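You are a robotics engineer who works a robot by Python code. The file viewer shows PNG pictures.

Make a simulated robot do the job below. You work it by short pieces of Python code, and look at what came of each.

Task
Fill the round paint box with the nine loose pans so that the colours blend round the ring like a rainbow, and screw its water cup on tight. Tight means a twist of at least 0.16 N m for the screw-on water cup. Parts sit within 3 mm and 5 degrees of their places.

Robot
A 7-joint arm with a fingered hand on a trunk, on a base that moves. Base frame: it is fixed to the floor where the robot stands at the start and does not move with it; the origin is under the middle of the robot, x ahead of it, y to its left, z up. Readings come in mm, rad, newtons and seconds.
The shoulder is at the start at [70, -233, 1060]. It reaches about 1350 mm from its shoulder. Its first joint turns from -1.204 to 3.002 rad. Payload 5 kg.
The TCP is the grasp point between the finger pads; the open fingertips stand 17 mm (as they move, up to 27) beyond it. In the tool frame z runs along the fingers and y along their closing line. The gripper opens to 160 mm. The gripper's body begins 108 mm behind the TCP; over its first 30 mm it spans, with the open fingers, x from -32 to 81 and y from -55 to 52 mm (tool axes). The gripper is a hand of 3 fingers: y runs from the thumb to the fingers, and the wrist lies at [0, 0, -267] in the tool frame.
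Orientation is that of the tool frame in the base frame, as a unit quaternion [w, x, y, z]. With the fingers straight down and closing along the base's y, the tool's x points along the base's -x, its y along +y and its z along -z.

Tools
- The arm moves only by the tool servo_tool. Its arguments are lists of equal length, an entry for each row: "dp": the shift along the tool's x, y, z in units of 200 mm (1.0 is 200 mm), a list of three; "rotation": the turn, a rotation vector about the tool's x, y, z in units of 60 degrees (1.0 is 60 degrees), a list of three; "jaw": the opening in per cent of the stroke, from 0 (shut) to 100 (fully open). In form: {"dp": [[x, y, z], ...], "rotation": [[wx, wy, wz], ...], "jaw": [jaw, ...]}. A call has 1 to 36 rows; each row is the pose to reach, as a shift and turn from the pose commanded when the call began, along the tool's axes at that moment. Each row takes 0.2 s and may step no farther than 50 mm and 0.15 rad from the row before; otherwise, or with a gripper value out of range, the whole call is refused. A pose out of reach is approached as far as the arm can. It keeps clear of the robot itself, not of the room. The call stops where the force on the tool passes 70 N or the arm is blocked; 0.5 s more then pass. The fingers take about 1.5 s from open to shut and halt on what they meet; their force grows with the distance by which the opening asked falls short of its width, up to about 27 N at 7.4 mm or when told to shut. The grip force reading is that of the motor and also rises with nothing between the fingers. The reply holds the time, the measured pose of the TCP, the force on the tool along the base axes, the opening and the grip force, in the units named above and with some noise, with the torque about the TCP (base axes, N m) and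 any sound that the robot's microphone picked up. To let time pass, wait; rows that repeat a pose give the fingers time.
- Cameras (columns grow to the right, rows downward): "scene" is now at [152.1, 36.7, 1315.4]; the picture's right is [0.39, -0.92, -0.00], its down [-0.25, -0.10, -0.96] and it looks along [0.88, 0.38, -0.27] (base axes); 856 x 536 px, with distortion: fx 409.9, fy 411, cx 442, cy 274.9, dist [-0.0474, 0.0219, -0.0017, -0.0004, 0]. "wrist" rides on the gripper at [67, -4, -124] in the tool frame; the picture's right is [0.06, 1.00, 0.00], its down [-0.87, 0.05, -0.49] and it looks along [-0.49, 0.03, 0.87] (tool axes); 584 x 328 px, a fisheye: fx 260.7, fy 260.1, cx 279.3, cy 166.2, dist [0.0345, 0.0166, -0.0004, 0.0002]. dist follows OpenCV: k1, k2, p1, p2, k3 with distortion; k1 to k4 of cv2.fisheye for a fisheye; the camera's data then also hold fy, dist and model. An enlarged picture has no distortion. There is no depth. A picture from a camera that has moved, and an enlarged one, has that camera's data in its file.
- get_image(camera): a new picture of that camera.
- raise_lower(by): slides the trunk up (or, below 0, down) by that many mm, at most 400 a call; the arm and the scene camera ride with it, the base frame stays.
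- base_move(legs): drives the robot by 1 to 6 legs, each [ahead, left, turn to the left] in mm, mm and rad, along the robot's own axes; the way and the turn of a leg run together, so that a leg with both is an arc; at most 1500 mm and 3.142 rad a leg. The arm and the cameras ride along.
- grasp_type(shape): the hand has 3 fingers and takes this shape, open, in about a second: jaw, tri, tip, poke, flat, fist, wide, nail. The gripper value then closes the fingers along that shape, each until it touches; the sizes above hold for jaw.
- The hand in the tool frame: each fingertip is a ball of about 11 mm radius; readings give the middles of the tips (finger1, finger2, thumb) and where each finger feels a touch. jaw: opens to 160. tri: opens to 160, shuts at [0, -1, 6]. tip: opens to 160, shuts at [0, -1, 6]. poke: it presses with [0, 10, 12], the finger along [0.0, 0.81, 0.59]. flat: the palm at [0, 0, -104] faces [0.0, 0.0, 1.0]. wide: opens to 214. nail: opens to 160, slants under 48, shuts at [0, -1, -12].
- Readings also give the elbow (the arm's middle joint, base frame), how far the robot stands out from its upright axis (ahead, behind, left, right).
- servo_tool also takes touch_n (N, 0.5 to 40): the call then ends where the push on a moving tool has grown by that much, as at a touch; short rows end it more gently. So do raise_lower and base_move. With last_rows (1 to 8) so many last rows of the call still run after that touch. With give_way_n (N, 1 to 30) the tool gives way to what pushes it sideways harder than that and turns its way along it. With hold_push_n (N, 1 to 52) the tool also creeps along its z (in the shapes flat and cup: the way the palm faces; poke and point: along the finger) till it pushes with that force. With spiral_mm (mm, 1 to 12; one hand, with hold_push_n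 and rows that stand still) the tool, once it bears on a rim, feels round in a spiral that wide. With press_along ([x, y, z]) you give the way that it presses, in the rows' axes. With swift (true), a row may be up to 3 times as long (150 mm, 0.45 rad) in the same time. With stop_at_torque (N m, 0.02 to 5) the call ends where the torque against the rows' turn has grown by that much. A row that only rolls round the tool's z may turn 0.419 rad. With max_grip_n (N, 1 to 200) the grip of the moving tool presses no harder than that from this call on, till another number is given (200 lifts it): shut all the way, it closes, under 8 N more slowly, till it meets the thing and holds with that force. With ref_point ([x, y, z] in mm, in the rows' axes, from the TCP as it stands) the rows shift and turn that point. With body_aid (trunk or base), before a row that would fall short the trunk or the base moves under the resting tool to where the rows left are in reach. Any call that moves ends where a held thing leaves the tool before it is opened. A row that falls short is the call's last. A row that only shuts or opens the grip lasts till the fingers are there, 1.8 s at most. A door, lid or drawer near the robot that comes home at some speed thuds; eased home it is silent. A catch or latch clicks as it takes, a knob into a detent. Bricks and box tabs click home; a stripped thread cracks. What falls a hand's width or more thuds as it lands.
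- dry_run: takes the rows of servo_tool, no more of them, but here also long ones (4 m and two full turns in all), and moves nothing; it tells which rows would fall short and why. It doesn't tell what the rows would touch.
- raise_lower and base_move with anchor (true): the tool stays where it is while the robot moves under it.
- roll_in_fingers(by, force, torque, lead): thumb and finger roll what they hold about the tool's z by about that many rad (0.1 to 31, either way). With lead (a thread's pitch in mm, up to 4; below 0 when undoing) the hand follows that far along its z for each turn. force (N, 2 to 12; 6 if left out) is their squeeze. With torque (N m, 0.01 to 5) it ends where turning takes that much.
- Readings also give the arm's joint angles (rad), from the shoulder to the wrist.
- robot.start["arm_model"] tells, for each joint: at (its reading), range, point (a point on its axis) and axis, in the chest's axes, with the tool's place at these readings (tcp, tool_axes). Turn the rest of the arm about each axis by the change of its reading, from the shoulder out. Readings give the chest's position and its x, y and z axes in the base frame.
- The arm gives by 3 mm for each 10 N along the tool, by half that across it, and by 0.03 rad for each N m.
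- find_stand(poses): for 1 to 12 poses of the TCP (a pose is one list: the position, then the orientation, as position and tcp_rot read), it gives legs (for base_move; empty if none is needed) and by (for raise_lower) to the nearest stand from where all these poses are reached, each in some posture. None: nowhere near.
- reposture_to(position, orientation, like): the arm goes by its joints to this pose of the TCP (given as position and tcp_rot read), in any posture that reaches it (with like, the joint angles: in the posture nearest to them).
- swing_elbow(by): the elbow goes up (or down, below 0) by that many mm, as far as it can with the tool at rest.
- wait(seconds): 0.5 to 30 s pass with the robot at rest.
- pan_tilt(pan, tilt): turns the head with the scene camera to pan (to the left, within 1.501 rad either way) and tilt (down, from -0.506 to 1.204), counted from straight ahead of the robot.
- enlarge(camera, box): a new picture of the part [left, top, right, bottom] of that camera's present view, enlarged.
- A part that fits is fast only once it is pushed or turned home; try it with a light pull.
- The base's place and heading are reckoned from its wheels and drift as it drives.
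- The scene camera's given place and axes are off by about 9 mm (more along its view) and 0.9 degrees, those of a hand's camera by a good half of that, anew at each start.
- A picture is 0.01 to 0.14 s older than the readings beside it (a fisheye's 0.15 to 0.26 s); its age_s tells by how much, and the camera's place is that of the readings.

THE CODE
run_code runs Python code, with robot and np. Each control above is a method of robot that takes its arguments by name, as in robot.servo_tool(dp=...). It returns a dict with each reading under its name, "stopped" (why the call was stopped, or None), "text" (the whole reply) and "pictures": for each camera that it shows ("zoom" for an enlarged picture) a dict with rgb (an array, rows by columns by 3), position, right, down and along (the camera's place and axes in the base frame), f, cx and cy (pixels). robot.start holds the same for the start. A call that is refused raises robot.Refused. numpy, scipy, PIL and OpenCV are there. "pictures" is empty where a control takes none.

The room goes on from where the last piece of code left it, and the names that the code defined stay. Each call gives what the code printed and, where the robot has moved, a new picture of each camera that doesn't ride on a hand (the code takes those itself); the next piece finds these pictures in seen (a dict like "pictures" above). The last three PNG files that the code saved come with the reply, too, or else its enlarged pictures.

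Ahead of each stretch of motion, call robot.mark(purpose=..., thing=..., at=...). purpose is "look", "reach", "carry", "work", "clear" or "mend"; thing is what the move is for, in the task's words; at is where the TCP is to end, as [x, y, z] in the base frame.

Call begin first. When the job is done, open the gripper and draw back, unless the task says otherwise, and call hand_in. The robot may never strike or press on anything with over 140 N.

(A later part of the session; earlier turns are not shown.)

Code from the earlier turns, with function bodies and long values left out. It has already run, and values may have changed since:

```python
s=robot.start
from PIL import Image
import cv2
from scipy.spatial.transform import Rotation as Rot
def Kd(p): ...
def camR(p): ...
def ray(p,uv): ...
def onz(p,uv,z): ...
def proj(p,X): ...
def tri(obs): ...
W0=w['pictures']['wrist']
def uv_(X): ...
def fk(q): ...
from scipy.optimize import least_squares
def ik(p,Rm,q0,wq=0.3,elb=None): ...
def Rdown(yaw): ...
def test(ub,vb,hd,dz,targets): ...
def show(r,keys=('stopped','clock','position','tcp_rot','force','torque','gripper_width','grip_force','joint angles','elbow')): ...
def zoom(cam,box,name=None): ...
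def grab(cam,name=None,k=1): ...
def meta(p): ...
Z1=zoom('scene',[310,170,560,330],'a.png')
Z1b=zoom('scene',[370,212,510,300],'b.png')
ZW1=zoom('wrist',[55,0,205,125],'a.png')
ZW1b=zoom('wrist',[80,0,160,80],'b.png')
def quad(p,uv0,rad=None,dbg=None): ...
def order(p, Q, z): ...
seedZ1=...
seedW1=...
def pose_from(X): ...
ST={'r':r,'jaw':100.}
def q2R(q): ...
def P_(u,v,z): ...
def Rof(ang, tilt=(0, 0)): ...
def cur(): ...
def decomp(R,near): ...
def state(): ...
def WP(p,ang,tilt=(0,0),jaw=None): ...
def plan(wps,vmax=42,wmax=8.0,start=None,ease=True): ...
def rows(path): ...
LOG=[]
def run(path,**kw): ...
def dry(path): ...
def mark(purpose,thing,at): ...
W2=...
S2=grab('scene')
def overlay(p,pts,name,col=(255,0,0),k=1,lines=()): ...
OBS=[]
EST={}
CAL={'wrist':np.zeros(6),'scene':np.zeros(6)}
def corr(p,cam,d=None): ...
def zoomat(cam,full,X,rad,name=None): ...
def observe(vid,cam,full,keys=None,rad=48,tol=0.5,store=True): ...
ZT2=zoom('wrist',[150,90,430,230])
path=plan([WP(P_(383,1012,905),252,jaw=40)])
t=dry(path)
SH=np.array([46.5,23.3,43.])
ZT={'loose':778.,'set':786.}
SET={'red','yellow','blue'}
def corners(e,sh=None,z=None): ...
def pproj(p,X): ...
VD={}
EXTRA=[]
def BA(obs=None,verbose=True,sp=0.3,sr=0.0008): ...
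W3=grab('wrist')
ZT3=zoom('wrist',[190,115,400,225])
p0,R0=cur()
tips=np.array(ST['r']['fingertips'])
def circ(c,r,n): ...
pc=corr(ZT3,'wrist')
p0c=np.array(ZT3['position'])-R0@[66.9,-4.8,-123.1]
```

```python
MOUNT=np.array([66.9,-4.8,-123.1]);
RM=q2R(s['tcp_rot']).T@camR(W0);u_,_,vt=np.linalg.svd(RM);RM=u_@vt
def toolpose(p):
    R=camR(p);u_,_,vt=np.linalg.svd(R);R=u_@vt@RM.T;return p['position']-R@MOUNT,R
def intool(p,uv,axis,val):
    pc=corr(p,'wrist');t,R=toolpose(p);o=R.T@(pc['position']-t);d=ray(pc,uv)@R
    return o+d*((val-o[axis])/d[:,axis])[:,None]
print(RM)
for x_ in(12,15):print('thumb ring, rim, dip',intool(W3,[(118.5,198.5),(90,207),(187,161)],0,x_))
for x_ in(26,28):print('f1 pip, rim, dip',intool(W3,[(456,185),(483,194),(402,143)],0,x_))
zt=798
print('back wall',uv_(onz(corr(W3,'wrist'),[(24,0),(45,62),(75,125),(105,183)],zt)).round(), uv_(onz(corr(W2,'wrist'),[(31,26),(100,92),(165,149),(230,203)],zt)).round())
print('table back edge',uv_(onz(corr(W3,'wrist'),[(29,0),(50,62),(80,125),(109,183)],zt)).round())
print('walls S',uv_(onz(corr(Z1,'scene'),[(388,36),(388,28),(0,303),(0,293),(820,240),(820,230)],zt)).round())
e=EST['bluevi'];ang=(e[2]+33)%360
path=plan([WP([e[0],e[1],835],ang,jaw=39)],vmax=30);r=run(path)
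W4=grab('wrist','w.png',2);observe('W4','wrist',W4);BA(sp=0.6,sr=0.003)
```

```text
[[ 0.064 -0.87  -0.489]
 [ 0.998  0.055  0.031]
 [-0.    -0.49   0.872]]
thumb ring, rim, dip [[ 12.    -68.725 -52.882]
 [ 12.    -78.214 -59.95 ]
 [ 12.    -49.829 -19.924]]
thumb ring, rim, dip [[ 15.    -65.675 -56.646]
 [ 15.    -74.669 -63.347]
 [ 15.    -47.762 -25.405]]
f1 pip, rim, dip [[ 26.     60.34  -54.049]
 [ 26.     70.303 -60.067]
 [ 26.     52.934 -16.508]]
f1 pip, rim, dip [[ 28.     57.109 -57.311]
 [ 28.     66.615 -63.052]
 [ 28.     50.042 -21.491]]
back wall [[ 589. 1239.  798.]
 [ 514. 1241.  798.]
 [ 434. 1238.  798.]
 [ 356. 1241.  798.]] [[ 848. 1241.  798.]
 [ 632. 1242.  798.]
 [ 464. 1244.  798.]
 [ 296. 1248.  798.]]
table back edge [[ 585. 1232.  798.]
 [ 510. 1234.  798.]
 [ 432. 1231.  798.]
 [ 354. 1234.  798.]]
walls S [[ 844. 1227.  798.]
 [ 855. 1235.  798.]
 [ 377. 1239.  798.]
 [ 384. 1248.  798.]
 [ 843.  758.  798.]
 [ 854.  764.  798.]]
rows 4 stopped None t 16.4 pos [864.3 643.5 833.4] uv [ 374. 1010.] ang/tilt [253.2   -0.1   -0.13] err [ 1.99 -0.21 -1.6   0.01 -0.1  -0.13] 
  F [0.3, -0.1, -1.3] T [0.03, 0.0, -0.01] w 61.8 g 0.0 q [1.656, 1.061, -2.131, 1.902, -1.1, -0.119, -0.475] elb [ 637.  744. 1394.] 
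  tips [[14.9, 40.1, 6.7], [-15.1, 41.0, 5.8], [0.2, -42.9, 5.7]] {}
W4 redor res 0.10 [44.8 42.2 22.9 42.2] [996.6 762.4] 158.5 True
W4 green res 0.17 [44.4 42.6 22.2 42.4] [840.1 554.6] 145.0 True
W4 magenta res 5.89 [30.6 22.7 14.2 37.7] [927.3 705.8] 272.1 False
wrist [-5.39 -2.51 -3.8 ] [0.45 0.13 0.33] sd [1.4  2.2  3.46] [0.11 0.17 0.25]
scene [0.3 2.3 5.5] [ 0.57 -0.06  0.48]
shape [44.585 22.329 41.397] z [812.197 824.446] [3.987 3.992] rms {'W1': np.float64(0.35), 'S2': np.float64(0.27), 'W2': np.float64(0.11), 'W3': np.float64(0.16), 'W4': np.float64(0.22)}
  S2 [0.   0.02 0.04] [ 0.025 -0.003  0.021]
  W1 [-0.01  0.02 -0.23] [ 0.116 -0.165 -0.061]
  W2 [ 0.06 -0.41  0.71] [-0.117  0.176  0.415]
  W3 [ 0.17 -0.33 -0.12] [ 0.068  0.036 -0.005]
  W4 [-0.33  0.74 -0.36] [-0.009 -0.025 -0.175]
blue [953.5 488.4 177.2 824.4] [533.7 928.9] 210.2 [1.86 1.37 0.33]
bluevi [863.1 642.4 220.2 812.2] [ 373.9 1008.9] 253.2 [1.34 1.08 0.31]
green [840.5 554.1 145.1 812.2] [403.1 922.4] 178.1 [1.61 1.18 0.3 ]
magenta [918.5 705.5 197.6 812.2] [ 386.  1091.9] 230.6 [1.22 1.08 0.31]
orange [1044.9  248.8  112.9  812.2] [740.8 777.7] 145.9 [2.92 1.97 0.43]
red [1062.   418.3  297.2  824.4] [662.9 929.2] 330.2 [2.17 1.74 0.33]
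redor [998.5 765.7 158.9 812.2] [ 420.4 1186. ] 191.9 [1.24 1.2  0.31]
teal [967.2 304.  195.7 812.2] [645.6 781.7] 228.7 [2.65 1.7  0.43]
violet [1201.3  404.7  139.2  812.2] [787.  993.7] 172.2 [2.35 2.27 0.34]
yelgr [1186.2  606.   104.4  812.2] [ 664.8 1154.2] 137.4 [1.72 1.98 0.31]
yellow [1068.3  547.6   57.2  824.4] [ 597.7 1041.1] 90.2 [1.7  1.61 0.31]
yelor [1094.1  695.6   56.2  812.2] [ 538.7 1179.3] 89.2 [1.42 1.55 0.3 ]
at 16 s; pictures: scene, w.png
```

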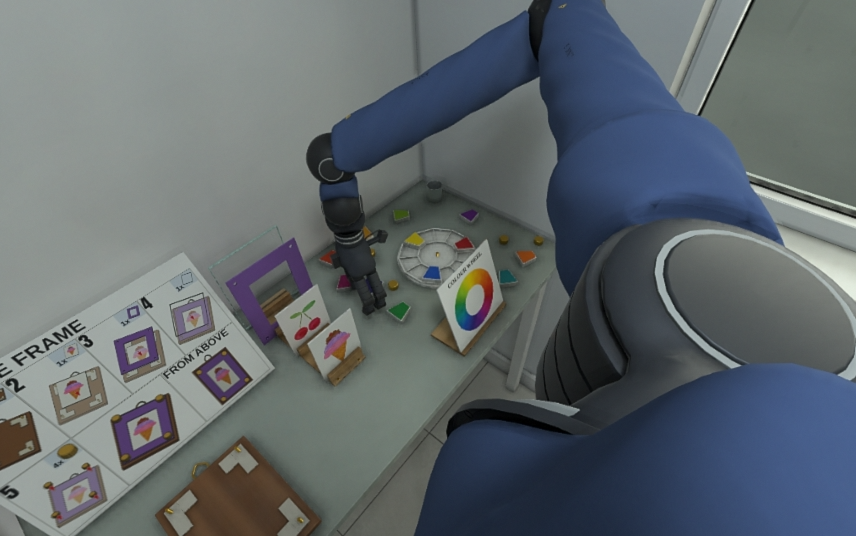

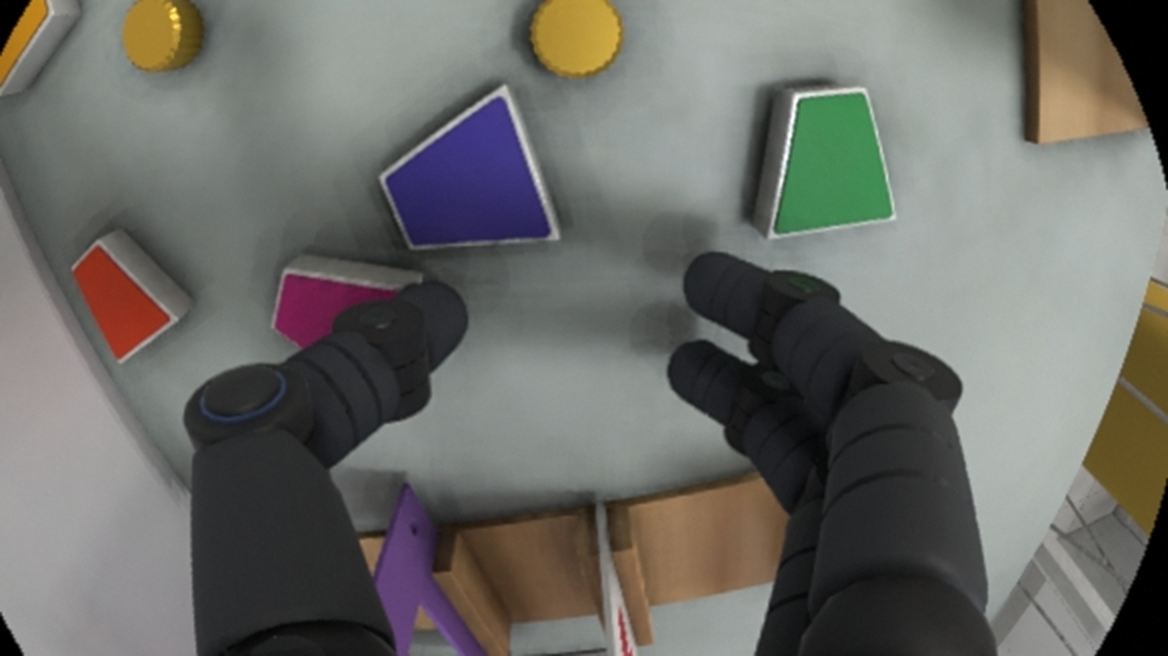

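```python
print(ST['r']['text']);print(rows(path))
W4b=grab('wrist','w.png',2);print(W4b['position'],W4['position'])
pc=corr(W4b,'wrist');c=onz(pc,(235,90),ZT['loose'])[0];print(c,uv_(c))
OBS=[o for o in OBS]
OLD=EST['bluevi'].copy()
OBS=[(o[0],o[1],o[2],'bluevi0' if o[3]=='bluevi' else o[3],o[4]) for o in OBS];EST['bluevi0']=OLD
EST['bluevi']=np.r_[c[:2],0,ZT['loose']]
ob=observe('W4','wrist',W4b,keys=['bluevi'])
Q,X=order(corr(ob['bluevi'][0],'wrist'),ob['bluevi'][1],ZT['loose']);cc,a=pose_from(X);EST['bluevi']=np.r_[cc,a,ZT['loose']]
print(EST['bluevi'],uv_(np.r_[cc,0]),a+33,OLD)
S4=grab('scene');zoom('scene',[300,190,560,340],'a.png')
```

```text
clock: 16.4
position: [864.3, 643.5, 833.4]
tcp_rot: [-0.001, 0.907, -0.421, 0.001]
force: [0.3, -0.1, -1.3]
torque: [0.03, 0.0, -0.01]
gripper_width: 61.8
grip_force: 0.0
shape: jaw
fingertips: [[14.9, 40.1, 6.7], [-15.1, 41.0, 5.8], [0.2, -42.9, 5.7]]
joint angles: [1.656, 1.061, -2.131, 1.902, -1.1, -0.119, -0.475]
elbow: [939.3, 277.1, 1393.8]
joints allow a turn about the tool's z of: [3.491, -2.618]
trunk travel left (down, up): [-779.0, 161.0]
robot x, y, heading: [140.1, 346.8, 0.998]
stands out: [731.0, 280.0, 280.0, 812.0]
chest position: [149.2, 346.8, 1389.6]
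chest axes: [[0.5437, 0.8393, -0.0037], [-0.8393, 0.5437, 0.0055], [0.0066, 0.0001, 1.0]]
head pan, tilt: [-0.901, 0.841]
{'dp': [[0.016044941325729617, -0.0020877310670252775, -0.29679360364455293], [0.006356804956213381, 0.00165809604217459, -0.17647350713841964], [-0.0033313314133027916, 0.005403923151375262, -0.05615341063228516], [-0.007206585961108892, 0.006902253995055092, -0.008025372029832518]], 'rotation': [[-0.0025449588733344633, -0.000905154297927904, 0.01740255239614625], [-0.0025415154169607947, -0.0009147060281438551, 0.010223443633953189], [-0.00253804806597022, -0.0009242490137937942, 0.0030443348716840163], [-0.0025366544351462456, -0.0009280637595990528, 0.00017269136676645612]], 'jaw': [39.8135593220339, 39.47457627118644, 39.13559322033898, 39.0]}
[911.  595.3 957.2] [911.  595.3 957.2]
[913.896 635.435 812.197] [[ 420.375 1030.664  812.197]]
W4 bluevi res 0.11 [44.3 42.8 22.1 42.6] [913.9 639.3] 241.4 True
[913.922 639.33  241.394 812.197] [[ 418.276 1033.945    0.   ]] 274.3935229735451 [863.089 642.445 220.175 812.197]
at 16 s; pictures: w.png, a.png
```

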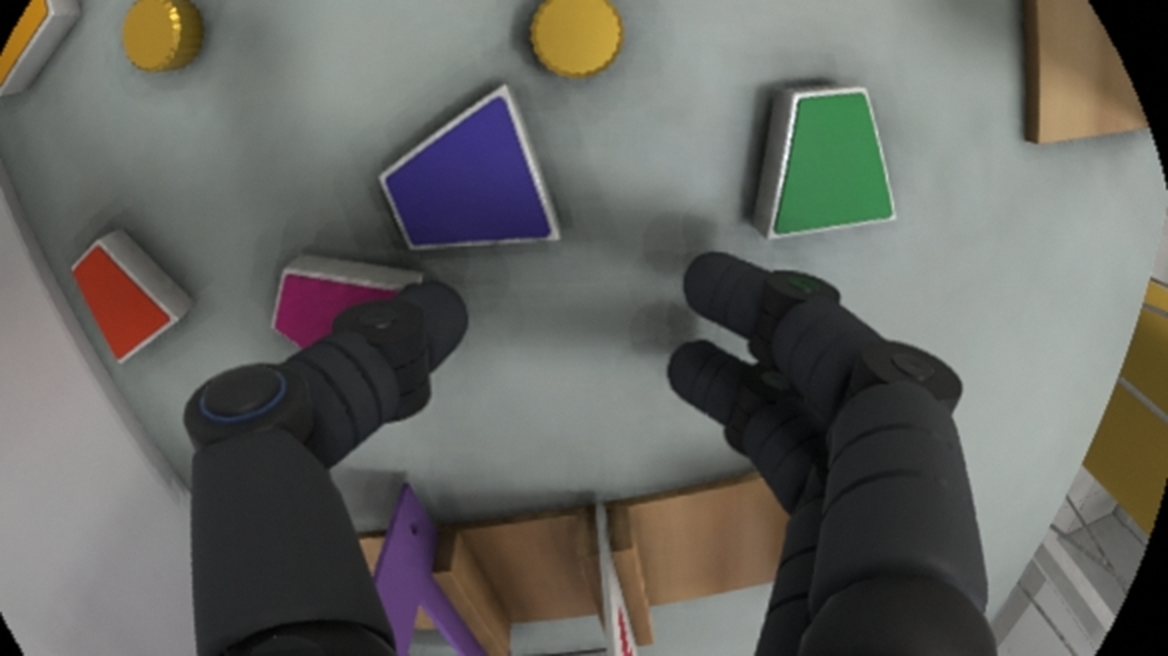

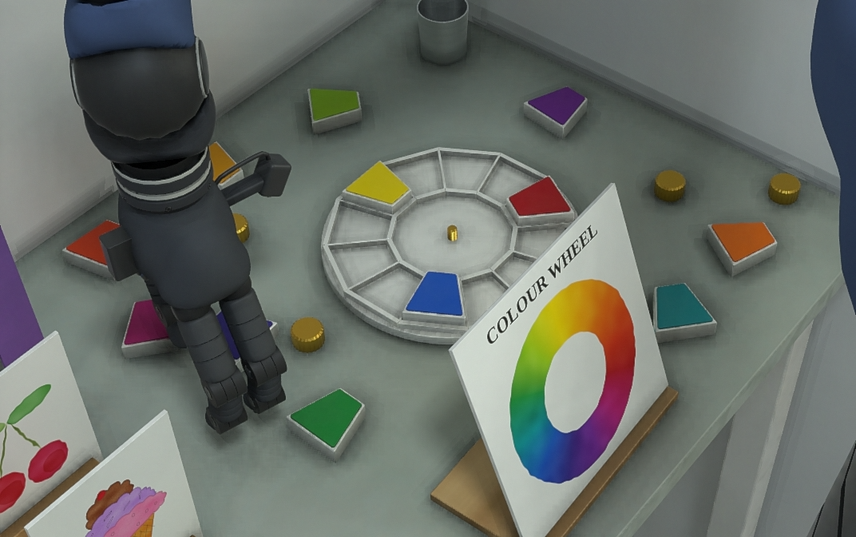

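```python
pc=corr(Z1,'scene')
NUTS=onz(pc,[(213,274),(289,382),(659,230),(776,233)],ZT['loose']-3);print(uv_(NUTS).round())
from matplotlib.path import Path as _P
```

```text
[[ 499. 1117.  809.]
 [ 452.  991.  809.]
 [ 762.  863.  809.]
 [ 818.  785.  809.]]
Traceback (most recent call last):
  File "code20", line 4, in <module>
    from matplotlib.path import Path as _P
ModuleNotFoundError: No module named 'matplotlib'
at 16 s; pictures: none, as the robot has not moved
```

```python
def body(e): return corners(e,SH+[4.4,2.6,3.4])
def segd(p,a,b):
    t=np.clip((p-a)@(b-a)/((b-a)@(b-a)),0,1);return np.linalg.norm(p-a-t*(b-a))
def tipclear(k,width):
    e=EST[k];R=Rof(e[2]+33);out=[]
    for t in([15,width/2+10,0],[-15,width/2+10,0],[0,-width/2-12,0]):
        p=(np.r_[e[:2],0]+R@t)[:2];ds=[(np.linalg.norm(p-n[:2])-14-11,'nut') for n in NUTS]
        for k2,e2 in EST.items():
            if k2 in(k,'bluevi0'):continue
            B=body(e2)[:,:2];ds.append((min(segd(p,B[i-1],B[i]) for i in range(4))-11,k2))
        d=min(ds);out.append((round(float(d[0]),1),d[1]))
    return out
for k in EST:
    if k not in SET and k!='bluevi0':print(k,tipclear(k,57))
e=EST['bluevi'];ang=(e[2]+33)%360;p0=cur()[0]
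mark('reach','blue-violet pan',[e[0],e[1],815])
path=plan([WP([(p0[0]+e[0])/2,(p0[1]+e[1])/2,843],(ST['ang']+ang)/2),WP([e[0],e[1],838],ang,jaw=35.5)],vmax=25,wmax=7);r=run(path)
W5=grab('wrist','w.png',2);observe('W5','wrist',W5,keys=['bluevi','green','redor','yelor']);BA(sp=0.6,sr=0.003)
```

```text
redor [(35.5, 'magenta'), (65.4, 'magenta'), (44.1, 'yelor')]
yelor [(74.9, 'redor'), (89.6, 'nut'), (19.9, 'nut')]
yelgr [(58.1, 'yelor'), (72.7, 'yelor'), (85.1, 'yellow')]
violet [(57.9, 'red'), (82.4, 'red'), (116.5, 'nut')]
orange [(20.0, 'teal'), (41.2, 'teal'), (27.5, 'nut')]
teal [(70.7, 'orange'), (88.9, 'orange'), (42.6, 'orange')]
green [(94.8, 'bluevi'), (66.3, 'bluevi'), (45.6, 'nut')]
bluevi [(-8.4, 'nut'), (20.7, 'nut'), (5.0, 'magenta')]
magenta [(18.9, 'bluevi'), (45.5, 'bluevi'), (24.1, 'redor')]
rows 5 stopped None t 17.9 pos [914.9 640.7 839. ] uv [ 418. 1036.] ang/tilt [274.4   -0.11   0.33] err [ 0.98  1.37  1.    0.01 -0.11  0.33] 
  F [0.7, -0.2, 0.9] T [0.01, 0.0, -0.02] w 56.9 g 0.1 q [1.684, 1.075, -2.149, 1.813, -1.098, -0.063, -0.939] elb [ 642.  733. 1402.] 
  tips [[14.5, 39.1, 6.1], [-15.2, 38.6, 6.3], [0.0, -39.7, 4.6]] {}
W5 bluevi res 0.23 [44.9 42.9 22.7 42.9] [912.1 639.7] 241.4 True
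W5 redor res 0.08 [45.2 43.  23.  42.7] [997.2 764.8] 159.1 True
wrist [-5.3  -3.34 -4.4 ] [0.48 0.15 0.3 ] sd [1.23 2.21 3.55] [0.11 0.16 0.25]
scene [1.  2.4 5. ] [ 0.58 -0.04  0.48]
shape [44.626 22.363 41.415] z [812.289 824.551] [4.093 4.099] rms {'W1': np.float64(0.35), 'S2': np.float64(0.27), 'W2': np.float64(0.1), 'W3': np.float64(0.15), 'W4': np.float64(0.17), 'W5': np.float64(0.16)}
  S2 [0.01 0.02 0.03] [ 0.025 -0.002  0.021]
  W1 [-0.24  0.05 -0.17] [ 0.083 -0.214 -0.051]
  W2 [ 0.14 -0.29  0.57] [-0.123  0.151  0.447]
  W3 [ 0.62 -0.13 -0.14] [0.057 0.04  0.039]
  W4 [ 0.04  0.92 -0.39] [-0.034  0.003 -0.126]
  W5 [-0.67 -0.46  0.07] [ 0.074  0.021 -0.106]
blue [953.6 487.2 177.2 824.6] [534.4 928. ] 210.2 [1.67 1.2  0.32]
bluevi [914.1 639.3 241.5 812.3] [ 418.4 1034. ] 274.5 [1.16 0.97 0.32]
bluevi0 [863.2 641.4 220.2 812.3] [ 374.6 1008. ] 253.2 [1.12 0.94 0.3 ]
green [840.6 553.  145.1 812.3] [403.8 921.6] 178.1 [1.41 1.03 0.3 ]
magenta [918.6 704.4 197.6 812.3] [ 386.7 1091.1] 230.6 [1.   0.94 0.31]
orange [1045.1  247.5  112.9  812.3] [741.7 776.7] 145.9 [2.76 1.78 0.43]
red [1062.2  417.1  297.2  824.6] [663.7 928.3] 330.2 [2.   1.58 0.33]
redor [998.6 764.6 158.9 812.3] [ 421.1 1185.1] 191.9 [1.01 1.08 0.3 ]
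teal [967.3 302.7 195.7 812.3] [646.4 780.7] 228.7 [2.49 1.5  0.43]
violet [1201.6  403.4  139.1  812.3] [788.  992.8] 172.1 [2.16 2.12 0.34]
yelgr [1186.4  604.8  104.3  812.3] [ 665.6 1153.4] 137.3 [1.48 1.87 0.31]
yellow [1068.5  546.4   57.2  824.6] [ 598.5 1040.2] 90.2 [1.49 1.47 0.31]
yelor [1094.3  694.5   56.2  812.3] [ 539.5 1178.5] 89.2 [1.18 1.44 0.3 ]
at 18 s; pictures: scene, w.png
```

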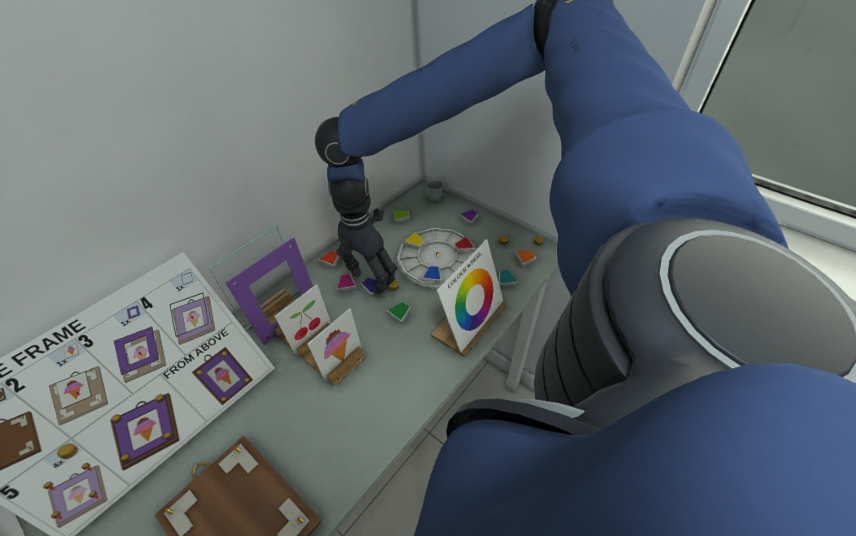

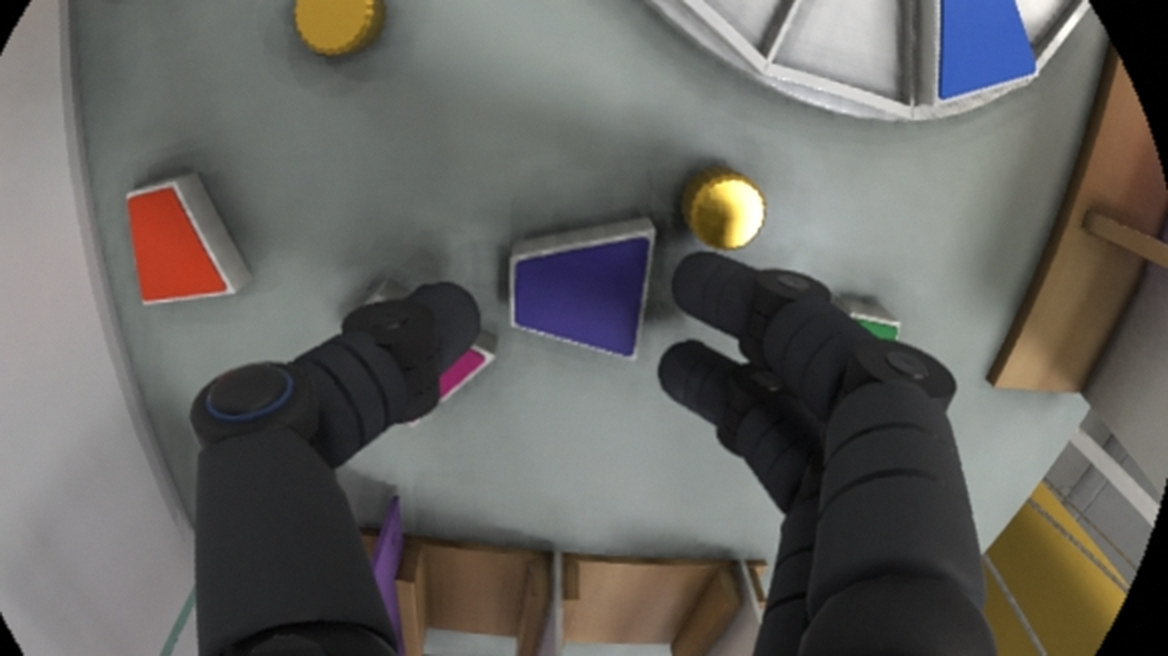

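```python
Zn=zoom('wrist',[320,70,400,150],'a.png');Zm=zoom('wrist',[160,90,340,230],'b.png')
t,R=toolpose(W5);print(t,cur()[0])
def w2t(X,p=None):
    t,R=toolpose(p or W5);return (np.atleast_2d(X)-t)@R
print('pan',w2t(body(EST['bluevi'])).round(1));print('mag',w2t(body(EST['magenta'])).round(1));print('nut',w2t(NUTS[1]))
X,e_=tri([(corr(W4,'wrist'),(289,17.5)),(corr(W5,'wrist'),(363.5,106.5)),(corr(W3,'wrist'),(283,29.5))]);print(X,e_,w2t(X))
```

```text
[912.965 640.58  840.353] [914.9 640.7 839. ]
pan [[-22.9  22.9  28.2]
 [ 26.2  22.8  28.2]
 [ 14.  -22.   28. ]
 [-11.  -21.9  28. ]]
mag [[-58.9 -59.6  27.8]
 [-23.4 -25.7  27.9]
 [ -1.2 -66.4  27.7]
 [-19.2 -83.7  27.7]]
nut [[31.72  45.633 31.363]]
[920.329 585.276 813.524] [np.float64(0.7135559879207194), np.float64(0.1481699526225614), np.float64(0.7741890858080366)] [[32.999 44.866 27.031]]
at 18 s; pictures: a.png, b.png
```

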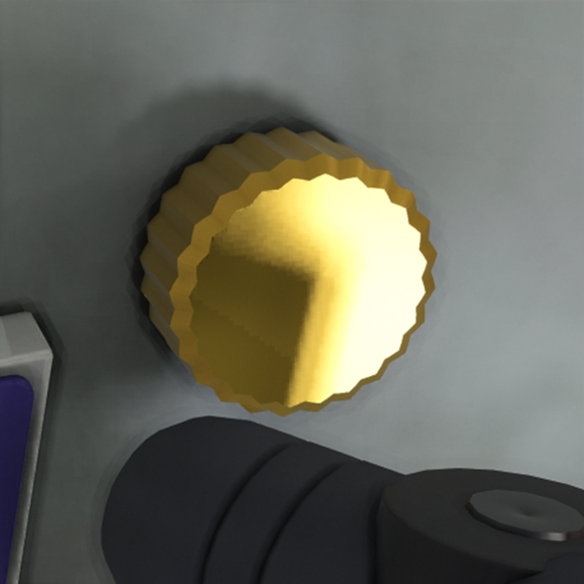

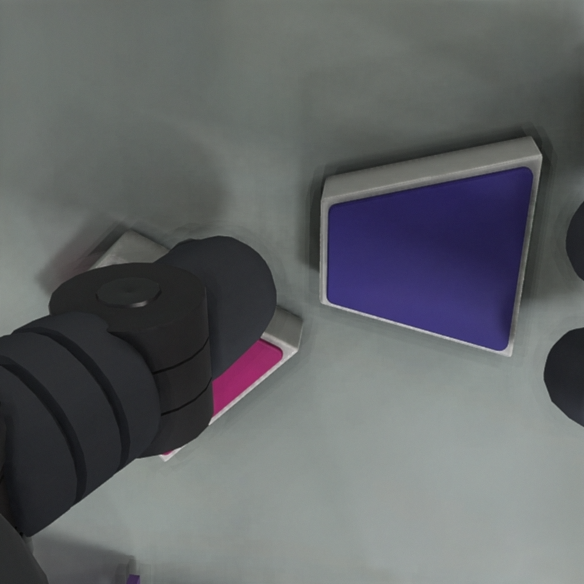

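```python
g=robot.get_image(camera='wrist');print([k for k in g],g['text'])
def cur():
    return toolpose(robot.get_image(camera='wrist')['pictures']['wrist'])
t,R=cur();print(t)
tgt=t+R@[-1.5,0,28];ang=state()[3]-7
path=plan([WP([tgt[0],tgt[1],830],ang,jaw=34.5)],vmax=6,wmax=4,ease=False)
path=np.vstack([path,plan([WP([tgt[0],tgt[1],809],ang)],vmax=2.5,start=path[-1],ease=False)])
r=run(path,touch_n=2.5);print(r['text'])
W6=grab('wrist','w.png',2)
```

```text
['stopped', 'text', 'taken', 'pictures'] taken
[912.965 640.58  840.353]
rows 11 stopped stopped in row 8: the force on the tool changed by as much as was asked; the commanded pose now lies on the row's line, as far along as the tool got t 20.0 pos [912.6 641.7 819.5] uv [ 416. 1035.] ang/tilt [267.5    0.28   0.2 ] err [ 1.04  0.53 10.54  0.16  0.28  0.2 ] 
  F [-1.0, 0.2, 1.2] T [-0.07, 0.02, -0.02] w 55.6 g 0.0 q [1.639, 1.07, -2.133, 1.794, -1.075, -0.077, -0.831] elb [ 639.  736. 1390.] 
  tips [[15.3, 37.4, 6.9], [-15.4, 38.5, 6.3], [0.0, -39.7, 4.6]] {'touch': [[17.5, 37.7, 19.3], None, None]}
clock: 20.0
position: [913.7, 642.8, 818.9]
tcp_rot: [0.002, 0.953, -0.304, -0.001]
force: [-1.0, 0.2, 1.2]
torque: [-0.07, 0.02, -0.02]
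gripper_width: 55.6
grip_force: 0.0
shape: jaw
fingertips: [[15.3, 37.4, 6.9], [-15.4, 38.5, 6.3], [0.0, -39.7, 4.6]]
touch: [[17.5, 37.7, 19.3], -, -]
joint angles: [1.639, 1.07, -2.133, 1.794, -1.075, -0.077, -0.831]
elbow: [936.7, 269.3, 1389.6]
joints allow a turn about the tool's z of: [3.84, -2.269]
trunk travel left (down, up): [-780.0, 160.0]
robot x, y, heading: [140.1, 346.8, 0.998]
stands out: [755.0, 280.0, 280.0, 814.0]
chest position: [149.2, 347.0, 1389.6]
chest axes: [[0.5436, 0.8393, -0.0038], [-0.8393, 0.5436, 0.0055], [0.0066, 0.0002, 1.0]]
head pan, tilt: [-0.901, 0.841]
stopped in row 8: the force on the tool changed by as much as was asked; the commanded pose now lies on the row's line, as far along as the tool got
at 20 s; pictures: scene, w.png
```

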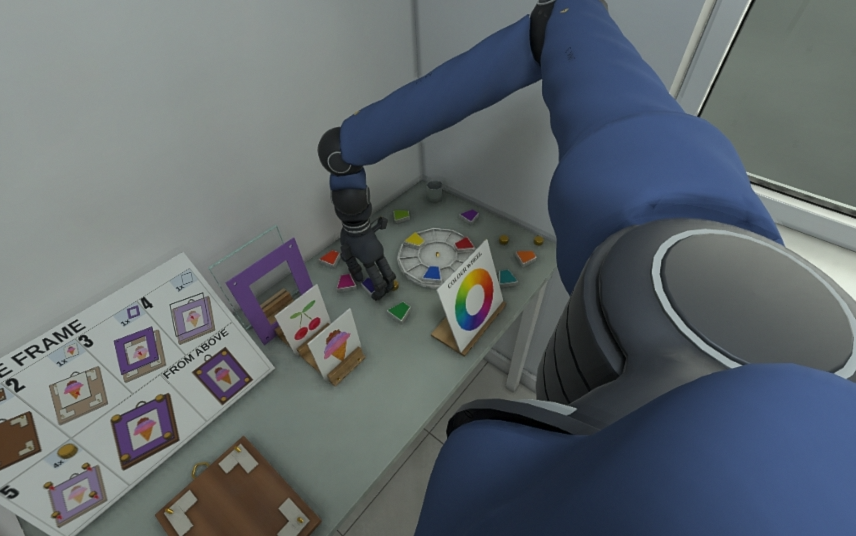

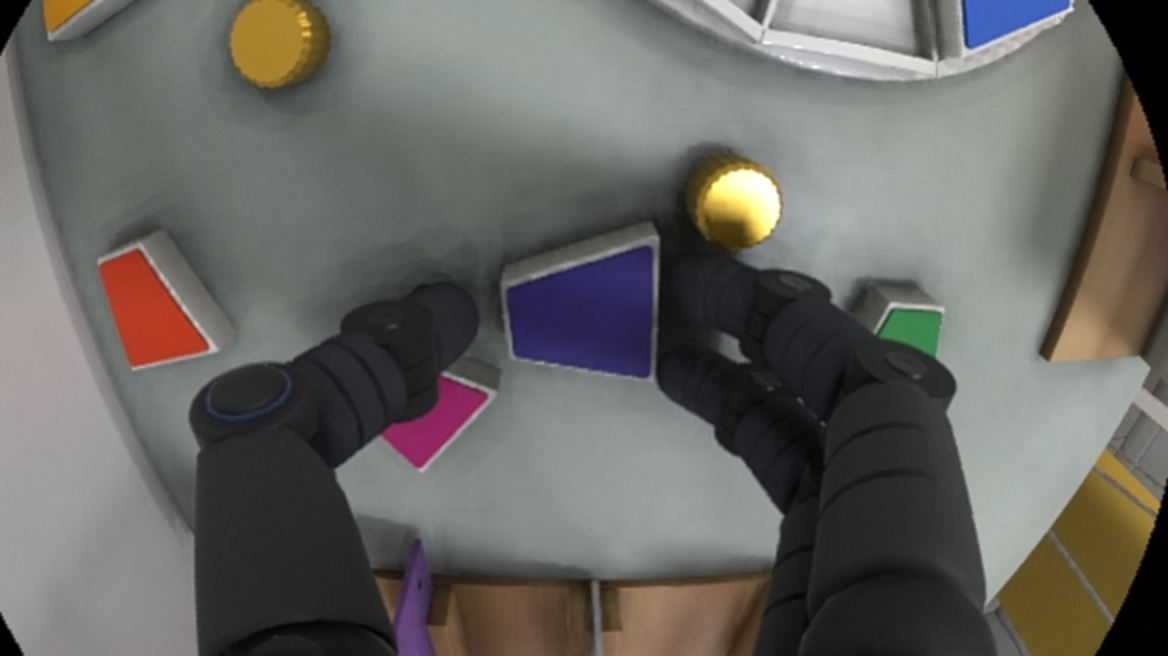

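```python
observe('W6','wrist',W6,keys=['bluevi','redor'])
def hold(n,jaw):
    r=robot.servo_tool(dp=[[0,0,0]]*n,rotation=[[0,0,0]]*n,jaw=[jaw]*n);return r
def grip(jaw,dz=0,**kw):
    r=robot.servo_tool(dp=[[0,0,dz/200]],rotation=[[0,0,0]],jaw=[jaw],**kw);ST['r']=r;ST['jaw']=jaw;LOG.append(r)
    print({k:r.get(k) for k in('stopped','clock','position','force','torque','gripper_width','grip_force','fingertips','touch')});return r
r=grip(0,max_grip_n=9)
W7=grab('wrist');Zg=zoom('wrist',[200,95,400,225],'w.png')
```

```text
W6 bluevi res 0.17 [44.8 42.7 22.6 42.6] [914.6 639.1] 241.5 True
W6 redor res 0.09 [44.9 42.6 22.9 42.3] [998.9 763.1] 159.1 True
{'stopped': None, 'clock': 21.1, 'position': [913.8, 642.9, 818.7], 'force': [-0.7, -0.6, 0.9], 'torque': [0.0, 0.01, -0.01], 'gripper_width': 41.7, 'grip_force': 8.6, 'fingertips': [[14.8, 31.2, 6.7], [-15.5, 31.2, 6.3], [-0.6, -31.5, 4.6]], 'touch': [[16.1, 23.6, 8.6], [-15.8, 23.1, 5.6], [0.6, -23.0, 5.1]]}
at 21 s; pictures: scene, w.png
```

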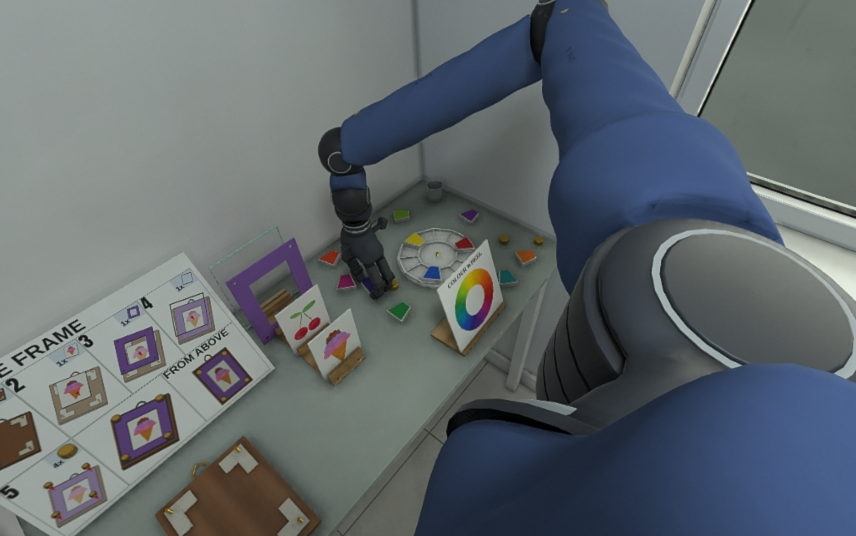

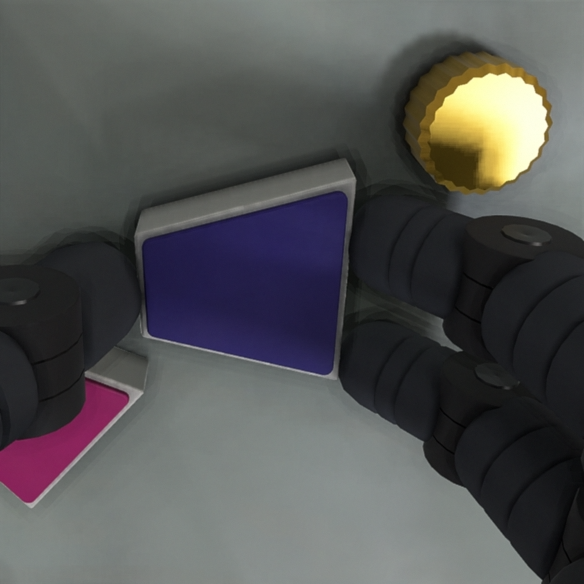

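```python
# pan height and body from the close picture
pcg=corr(Zg,'wrist')
for zt_ in(814,815):
    top=onz(pcg,[(355,178),(338,379),(142,337),(135,235)],zt_-0.8);print(w2t(top,Zg).round(1),[np.linalg.norm(top[i]-top[i-1]).round(1) for i in range(4)])
    for tp,bt in((top[0],(347,158)),(top[3],(140,210))):
        d=ray(pcg,bt)[0];o=pcg['position'];tt=((tp-o)[:2]@d[:2])/(d[:2]@d[:2]);print('  bottom',(o+tt*d).round(1),tp.round(1))
Zbox=zoom('scene',[392,222,480,292],'a.png')
```

```text
[[ 30.1  17.6   6. ]
 [-16.7  20.8   6.3]
 [ -8.1 -23.2   6.2]
 [ 15.8 -24.7   6. ]] [np.float64(44.6), np.float64(46.8), np.float64(44.8), np.float64(23.9)]
  bottom [926.9 609.6 801. ] [926.9 610.  813.2]
  bottom [940.1 653.  799.7] [939.8 652.7 813.2]
[[ 30.4  17.4   5. ]
 [-16.   20.5   5.3]
 [ -7.5 -23.1   5.2]
 [ 16.2 -24.6   5. ]] [np.float64(44.3), np.float64(46.5), np.float64(44.5), np.float64(23.7)]
  bottom [927.3 609.6 802.1] [927.3 610.  814.2]
  bottom [940.3 652.6 800.8] [940.1 652.4 814.2]
at 21 s; pictures: a.png
```

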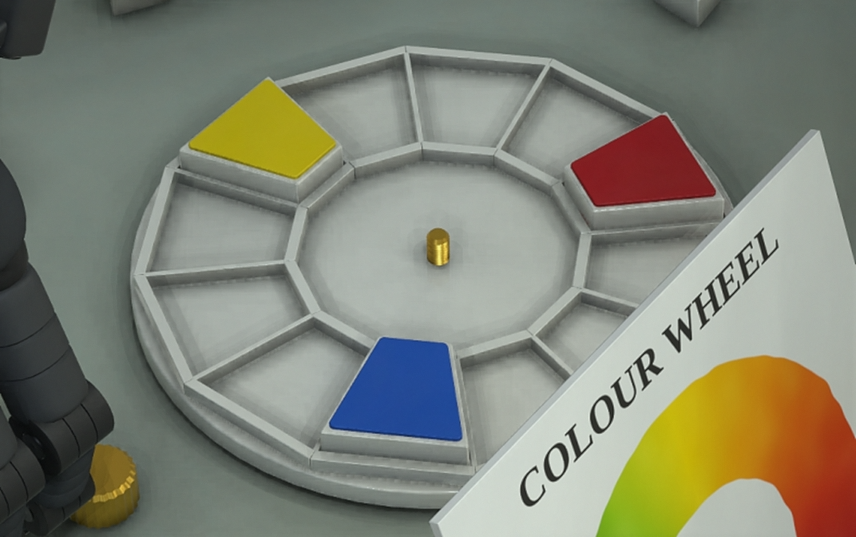

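```python
EXTRA[:]=[lambda x:(x[15]-814.0)/0.5]
BA(sp=0.6,sr=0.003)
from scipy.ndimage import map_coordinates,gaussian_filter
cb=np.mean([EST[k][:2] for k in SET],0);print(cb,[np.linalg.norm(EST[k][:2]-cb) for k in SET],[np.degrees(np.arctan2(*(EST[k][:2]-cb)[::-1]))%360 for k in SET])
def rectify(p,c,z,half,res=0.25,ang=-33):
    n=int(2*half/res);g=(np.arange(n)-(n-1)/2)*res;a=np.radians(ang);ex=np.array([np.cos(a),np.sin(a),0]);ey=np.array([-np.sin(a),np.cos(a),0])
    X=np.r_[c[:2],z]+g[None,:,None]*ex-g[:,None,None]*ey
    u=(pproj(p,X.reshape(-1,3)) if p.get('dist') is None else proj(p,X.reshape(-1,3))).reshape(n,n,2).astype(np.float32)
    return cv2.remap(p['rgb'],u[...,0],u[...,1],cv2.INTER_CUBIC)
def cv_(p,cam,vid): return corr(p,cam,CAL[cam]+VD[vid])
for zz in (817,):
    A=rectify(cv_(Z1b,'scene','S2'),cb,zz,112);B=rectify(cv_(ZW1b,'wrist','W1'),cb,zz,112);C=rectify(corr(Zbox,'scene'),cb,zz,112)
    Image.fromarray(np.hstack([C,B])).save('a.png')
```

```text
wrist [-5.38 -2.55 -6.22] [0.49 0.17 0.29] sd [1.22 0.89 0.9 ] [0.1  0.16 0.25]
scene [1.2 1.3 3.3] [ 0.58 -0.03  0.49]
shape [44.678 22.402 41.433] z [813.971 826.235] [0.497 0.558] rms {'W1': np.float64(0.36), 'S2': np.float64(0.27), 'W2': np.float64(0.1), 'W3': np.float64(0.15), 'W4': np.float64(0.16), 'W5': np.float64(0.14), 'W6': np.float64(0.18)}
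  S2 [0.01 0.01 0.02] [ 0.025 -0.001  0.021]
  W1 [-0.22  0.06 -0.17] [ 0.073 -0.248 -0.039]
  W2 [ 0.13 -0.33  0.59] [-0.114  0.124  0.465]
  W3 [ 0.72 -0.24 -0.03] [0.071 0.025 0.062]
  W4 [-0.07  0.84 -0.32] [-0.014  0.034 -0.092]
  W5 [-0.69 -0.65  0.27] [ 0.072  0.039 -0.081]
  W6 [ 0.05  0.33 -0.42] [-0.029  0.011 -0.095]
blue [953.8 486.9 177.2 826.2] [534.8 927.8] 210.2 [1.65 1.14 0.32]
bluevi [914.3 639.2 241.5 814. ] [ 418.7 1034. ] 274.5 [1.12 0.92 0.31]
bluevi0 [863.3 641.1 220.2 814. ] [ 374.9 1007.9] 253.2 [1.08 0.88 0.3 ]
green [840.7 552.7 145.1 814. ] [404.  921.4] 178.1 [1.39 0.96 0.3 ]
magenta [918.8 704.2 197.6 814. ] [ 387. 1091.] 230.6 [0.95 0.89 0.31]
orange [1045.3  246.9  112.9  814. ] [742.2 776.4] 145.9 [2.75 1.7  0.43]
red [1062.4  416.7  297.2  826.2] [664.1 928.1] 330.2 [1.97 1.52 0.33]
redor [998.8 764.3 158.9 814. ] [ 421.4 1185. ] 191.9 [0.95 1.03 0.3 ]
teal [967.5 302.3 195.7 814. ] [646.8 780.4] 228.7 [2.48 1.42 0.43]
violet [1201.9  403.   139.1  814. ] [788.5 992.6] 172.1 [2.13 2.06 0.34]
yelgr [1186.8  604.5  104.3  814. ] [ 666.1 1153.3] 137.3 [1.42 1.83 0.31]
yellow [1068.8  546.1   57.2  826.2] [ 598.9 1040.1] 90.2 [1.46 1.42 0.3 ]
yelor [1094.6  694.2   56.2  814. ] [ 539.9 1178.4] 89.2 [1.12 1.4  0.3 ]
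[1028.335  483.21 ] [np.float64(74.75629798809969), np.float64(74.77015268694622), np.float64(74.61743313901857)] [np.float64(57.26407797660532), np.float64(297.135104577979), np.float64(177.19037210580052)]
at 21 s; pictures: a.png
```

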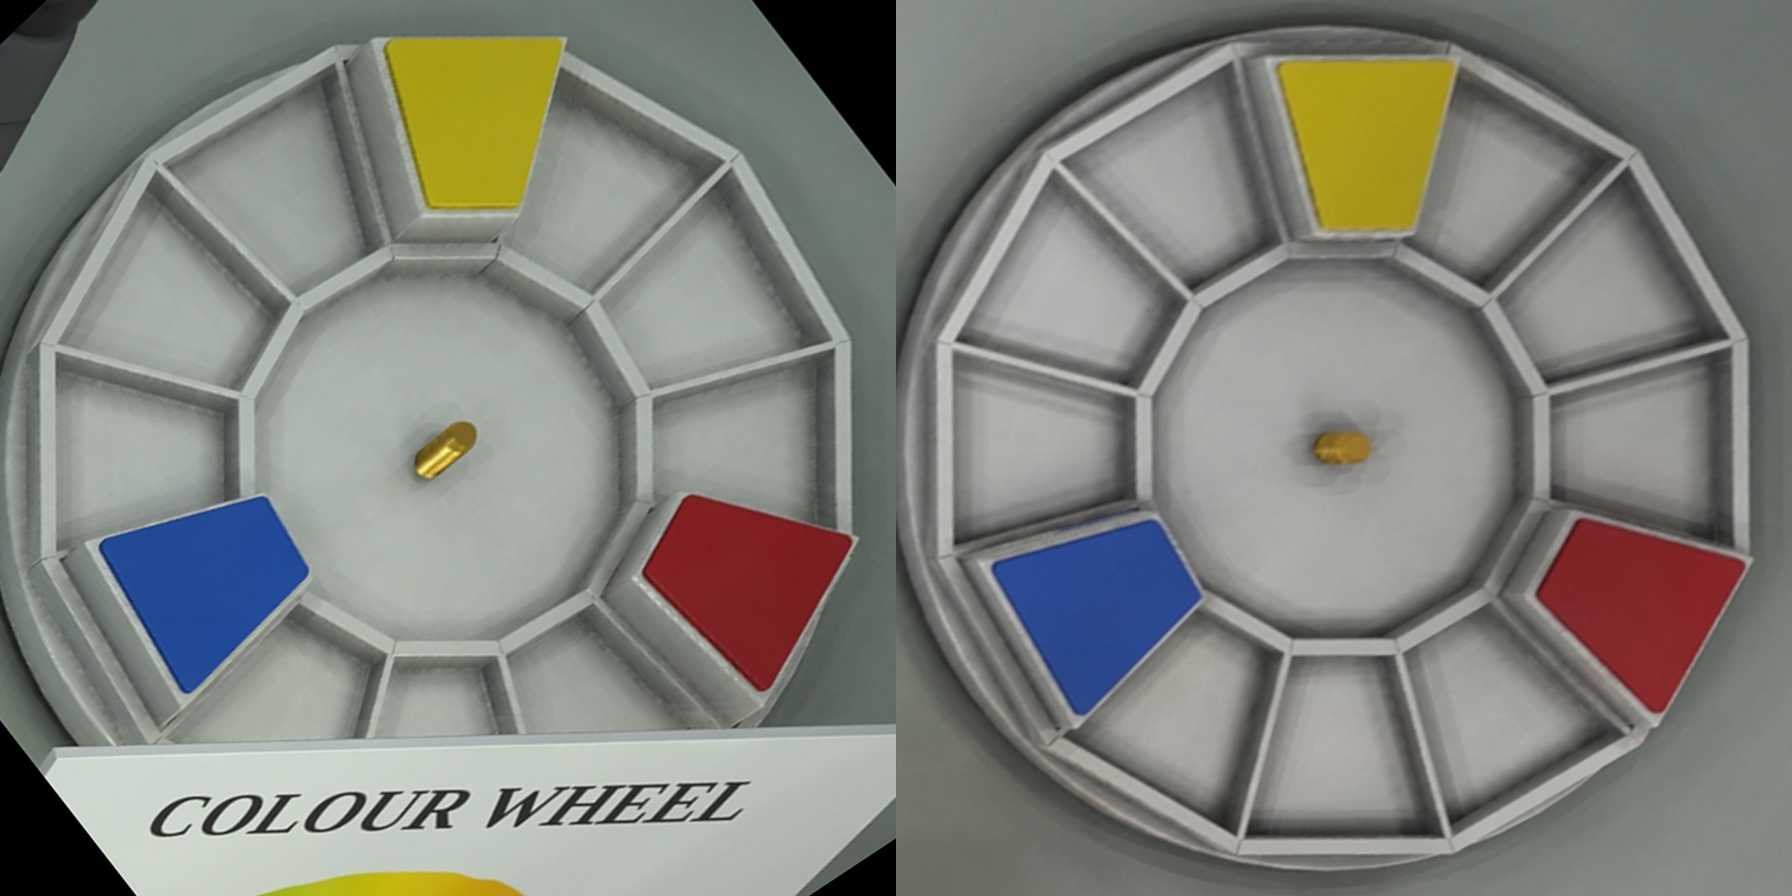

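```python
BOX=np.r_[cb,57.2]   # centre, azimuth of the yellow pocket
RAD=74.7;ZW=816.8;ZS=826.2
SLOT=dict(yellow=0,yelgr=30,green=60,teal=90,blue=120,bluevi=150,violet=180,magenta=210,red=240,redor=270,orange=300,yelor=330)
def slot(k,box=None):
    b=BOX if box is None else box;a=np.radians(b[2]+SLOT[k]);return np.r_[b[:2]+RAD*np.array([np.cos(a),np.sin(a)]),(b[2]+SLOT[k])%360,ZS]
LOC=lambda:corners(np.array([0,0,0,0.]))
def inhand(k,full=None,name=None):
    zp=zoom('wrist',[235,105,355,215],name);pc=corr(zp,'wrist');t,R=toolpose(zp)
    q=quad(zp,proj(pc,t+R@[2,0,5])[0]);Q,X=order(pc,q[0],t[2]-5);c,a=pose_from(X)
    def f(x):
        Rp=Rot.from_rotvec([x[4],x[5],0]).as_matrix()@Rot.from_euler('z',x[3]).as_matrix()
        return np.r_[(pproj(pc,LOC()@Rp.T+x[:3])-Q).ravel()/0.5,x[4:6]/0.05]
    so=least_squares(f,np.r_[c,t[2]-5,np.radians(a),0,0]);x=so.x
    Rp=Rot.from_rotvec([x[4],x[5],0]).as_matrix()@Rot.from_euler('z',x[3]).as_matrix()
    pt=R.T@(x[:3]-t);Rt=R.T@Rp
    print('in hand: centre',pt.round(2),'yaw off',round(np.degrees(np.arctan2(Rt[0,0],Rt[1,0])),2),'normal',Rt[:,2].round(3),'res',np.abs(so.fun[:8]).max().round(2),round(q[1],2),'world',x[:3].round(1),round(np.degrees(x[3])%360,1))
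    return pt,Rt
def toolfor(H,e,ztop,near,level=True):
    # tool pose that puts the held pan (H) at e with its paint at ztop
    pt,Rt=H;Rp=Rot.from_euler('z',np.radians(e[2])).as_matrix();R=Rp@Rt.T
    a,tu,tv=decomp(R,near)
    if not level: tu=tv=0;R=Rof(a)
    return WP(np.r_[e[:2],ztop]-R@pt,a,(tu,tv))
H=inhand('bluevi')
for a,b in[((437,402),(385,9))]: print('card top left',uv_(tri([(corr(Z1,'scene'),a),(cv_(ZW1,'wrist','W1'),b)])[0]))
print(uv_(onz(corr(Z1,'scene'),[(437,402),(603,232)],975)))
w=toolfor(H,slot('bluevi'),ZW+14+6,240,level=False);print(w)
st=state()
path=plan([WP(st[:3]+[0,0,22],st[3]),WP([*(st[:2]*0.6+w[:2]*0.4),864],st[3]*.6+w[3]*.4),WP([*w[:2],856],w[3]),w],vmax=28,wmax=6)
t=dry(path)
if 'every row' in t:
    mark('carry','blue-violet pan',w);r=run(path);W8=grab('wrist','w.png',2);H=inhand('bluevi')
```

```text
in hand: centre [ 3.91 -2.19  6.33] yaw off 3.22 normal [ 0.013  0.01  -1.   ] res 2.4 0.28 world [917.1 641.3 813. ] 237.7
card top left [[399.114 804.209 973.36 ]]
[[399.264 803.402 975.   ]
 [578.308 808.035 975.   ]]
[958.307 451.746 843.131 236.974   0.      0.        nan]
every row is in reach
fingertips at the last pose, as now bent (base frame): [[936.0, 426.0, 836.0], [923.0, 453.0, 836.0], [988.0, 465.0, 837.0]]
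rows 10 stopped None t 23.6 pos [957.4 452.8 843.5] uv [556. 901.] ang/tilt [237.     0.07   0.14] err [-0.89  1.04  0.36  0.03  0.07  0.14] 
  F [0.2, -0.2, -0.2] T [-0.03, -0.01, 0.02] w 40.3 g 9.2 q [1.669, 1.438, -2.101, 1.913, -1.157, -0.136, -0.55] elb [ 714.  547. 1382.] 
  tips [[14.5, 29.5, 7.1], [-15.1, 32.6, 6.9], [-0.6, -31.5, 4.6]] {'touch': [[15.1, 22.5, 6.4], [-16.2, 22.6, 6.9], [0.6, -21.5, 5.6]]}
in hand: centre [ 3.43 -1.17  7.12] yaw off 3.11 normal [ 0.009  0.022 -1.   ] res 6.3 0.88 world [959.9 450.1 836.4] 207.1
at 24 s; pictures: scene, w.png
```

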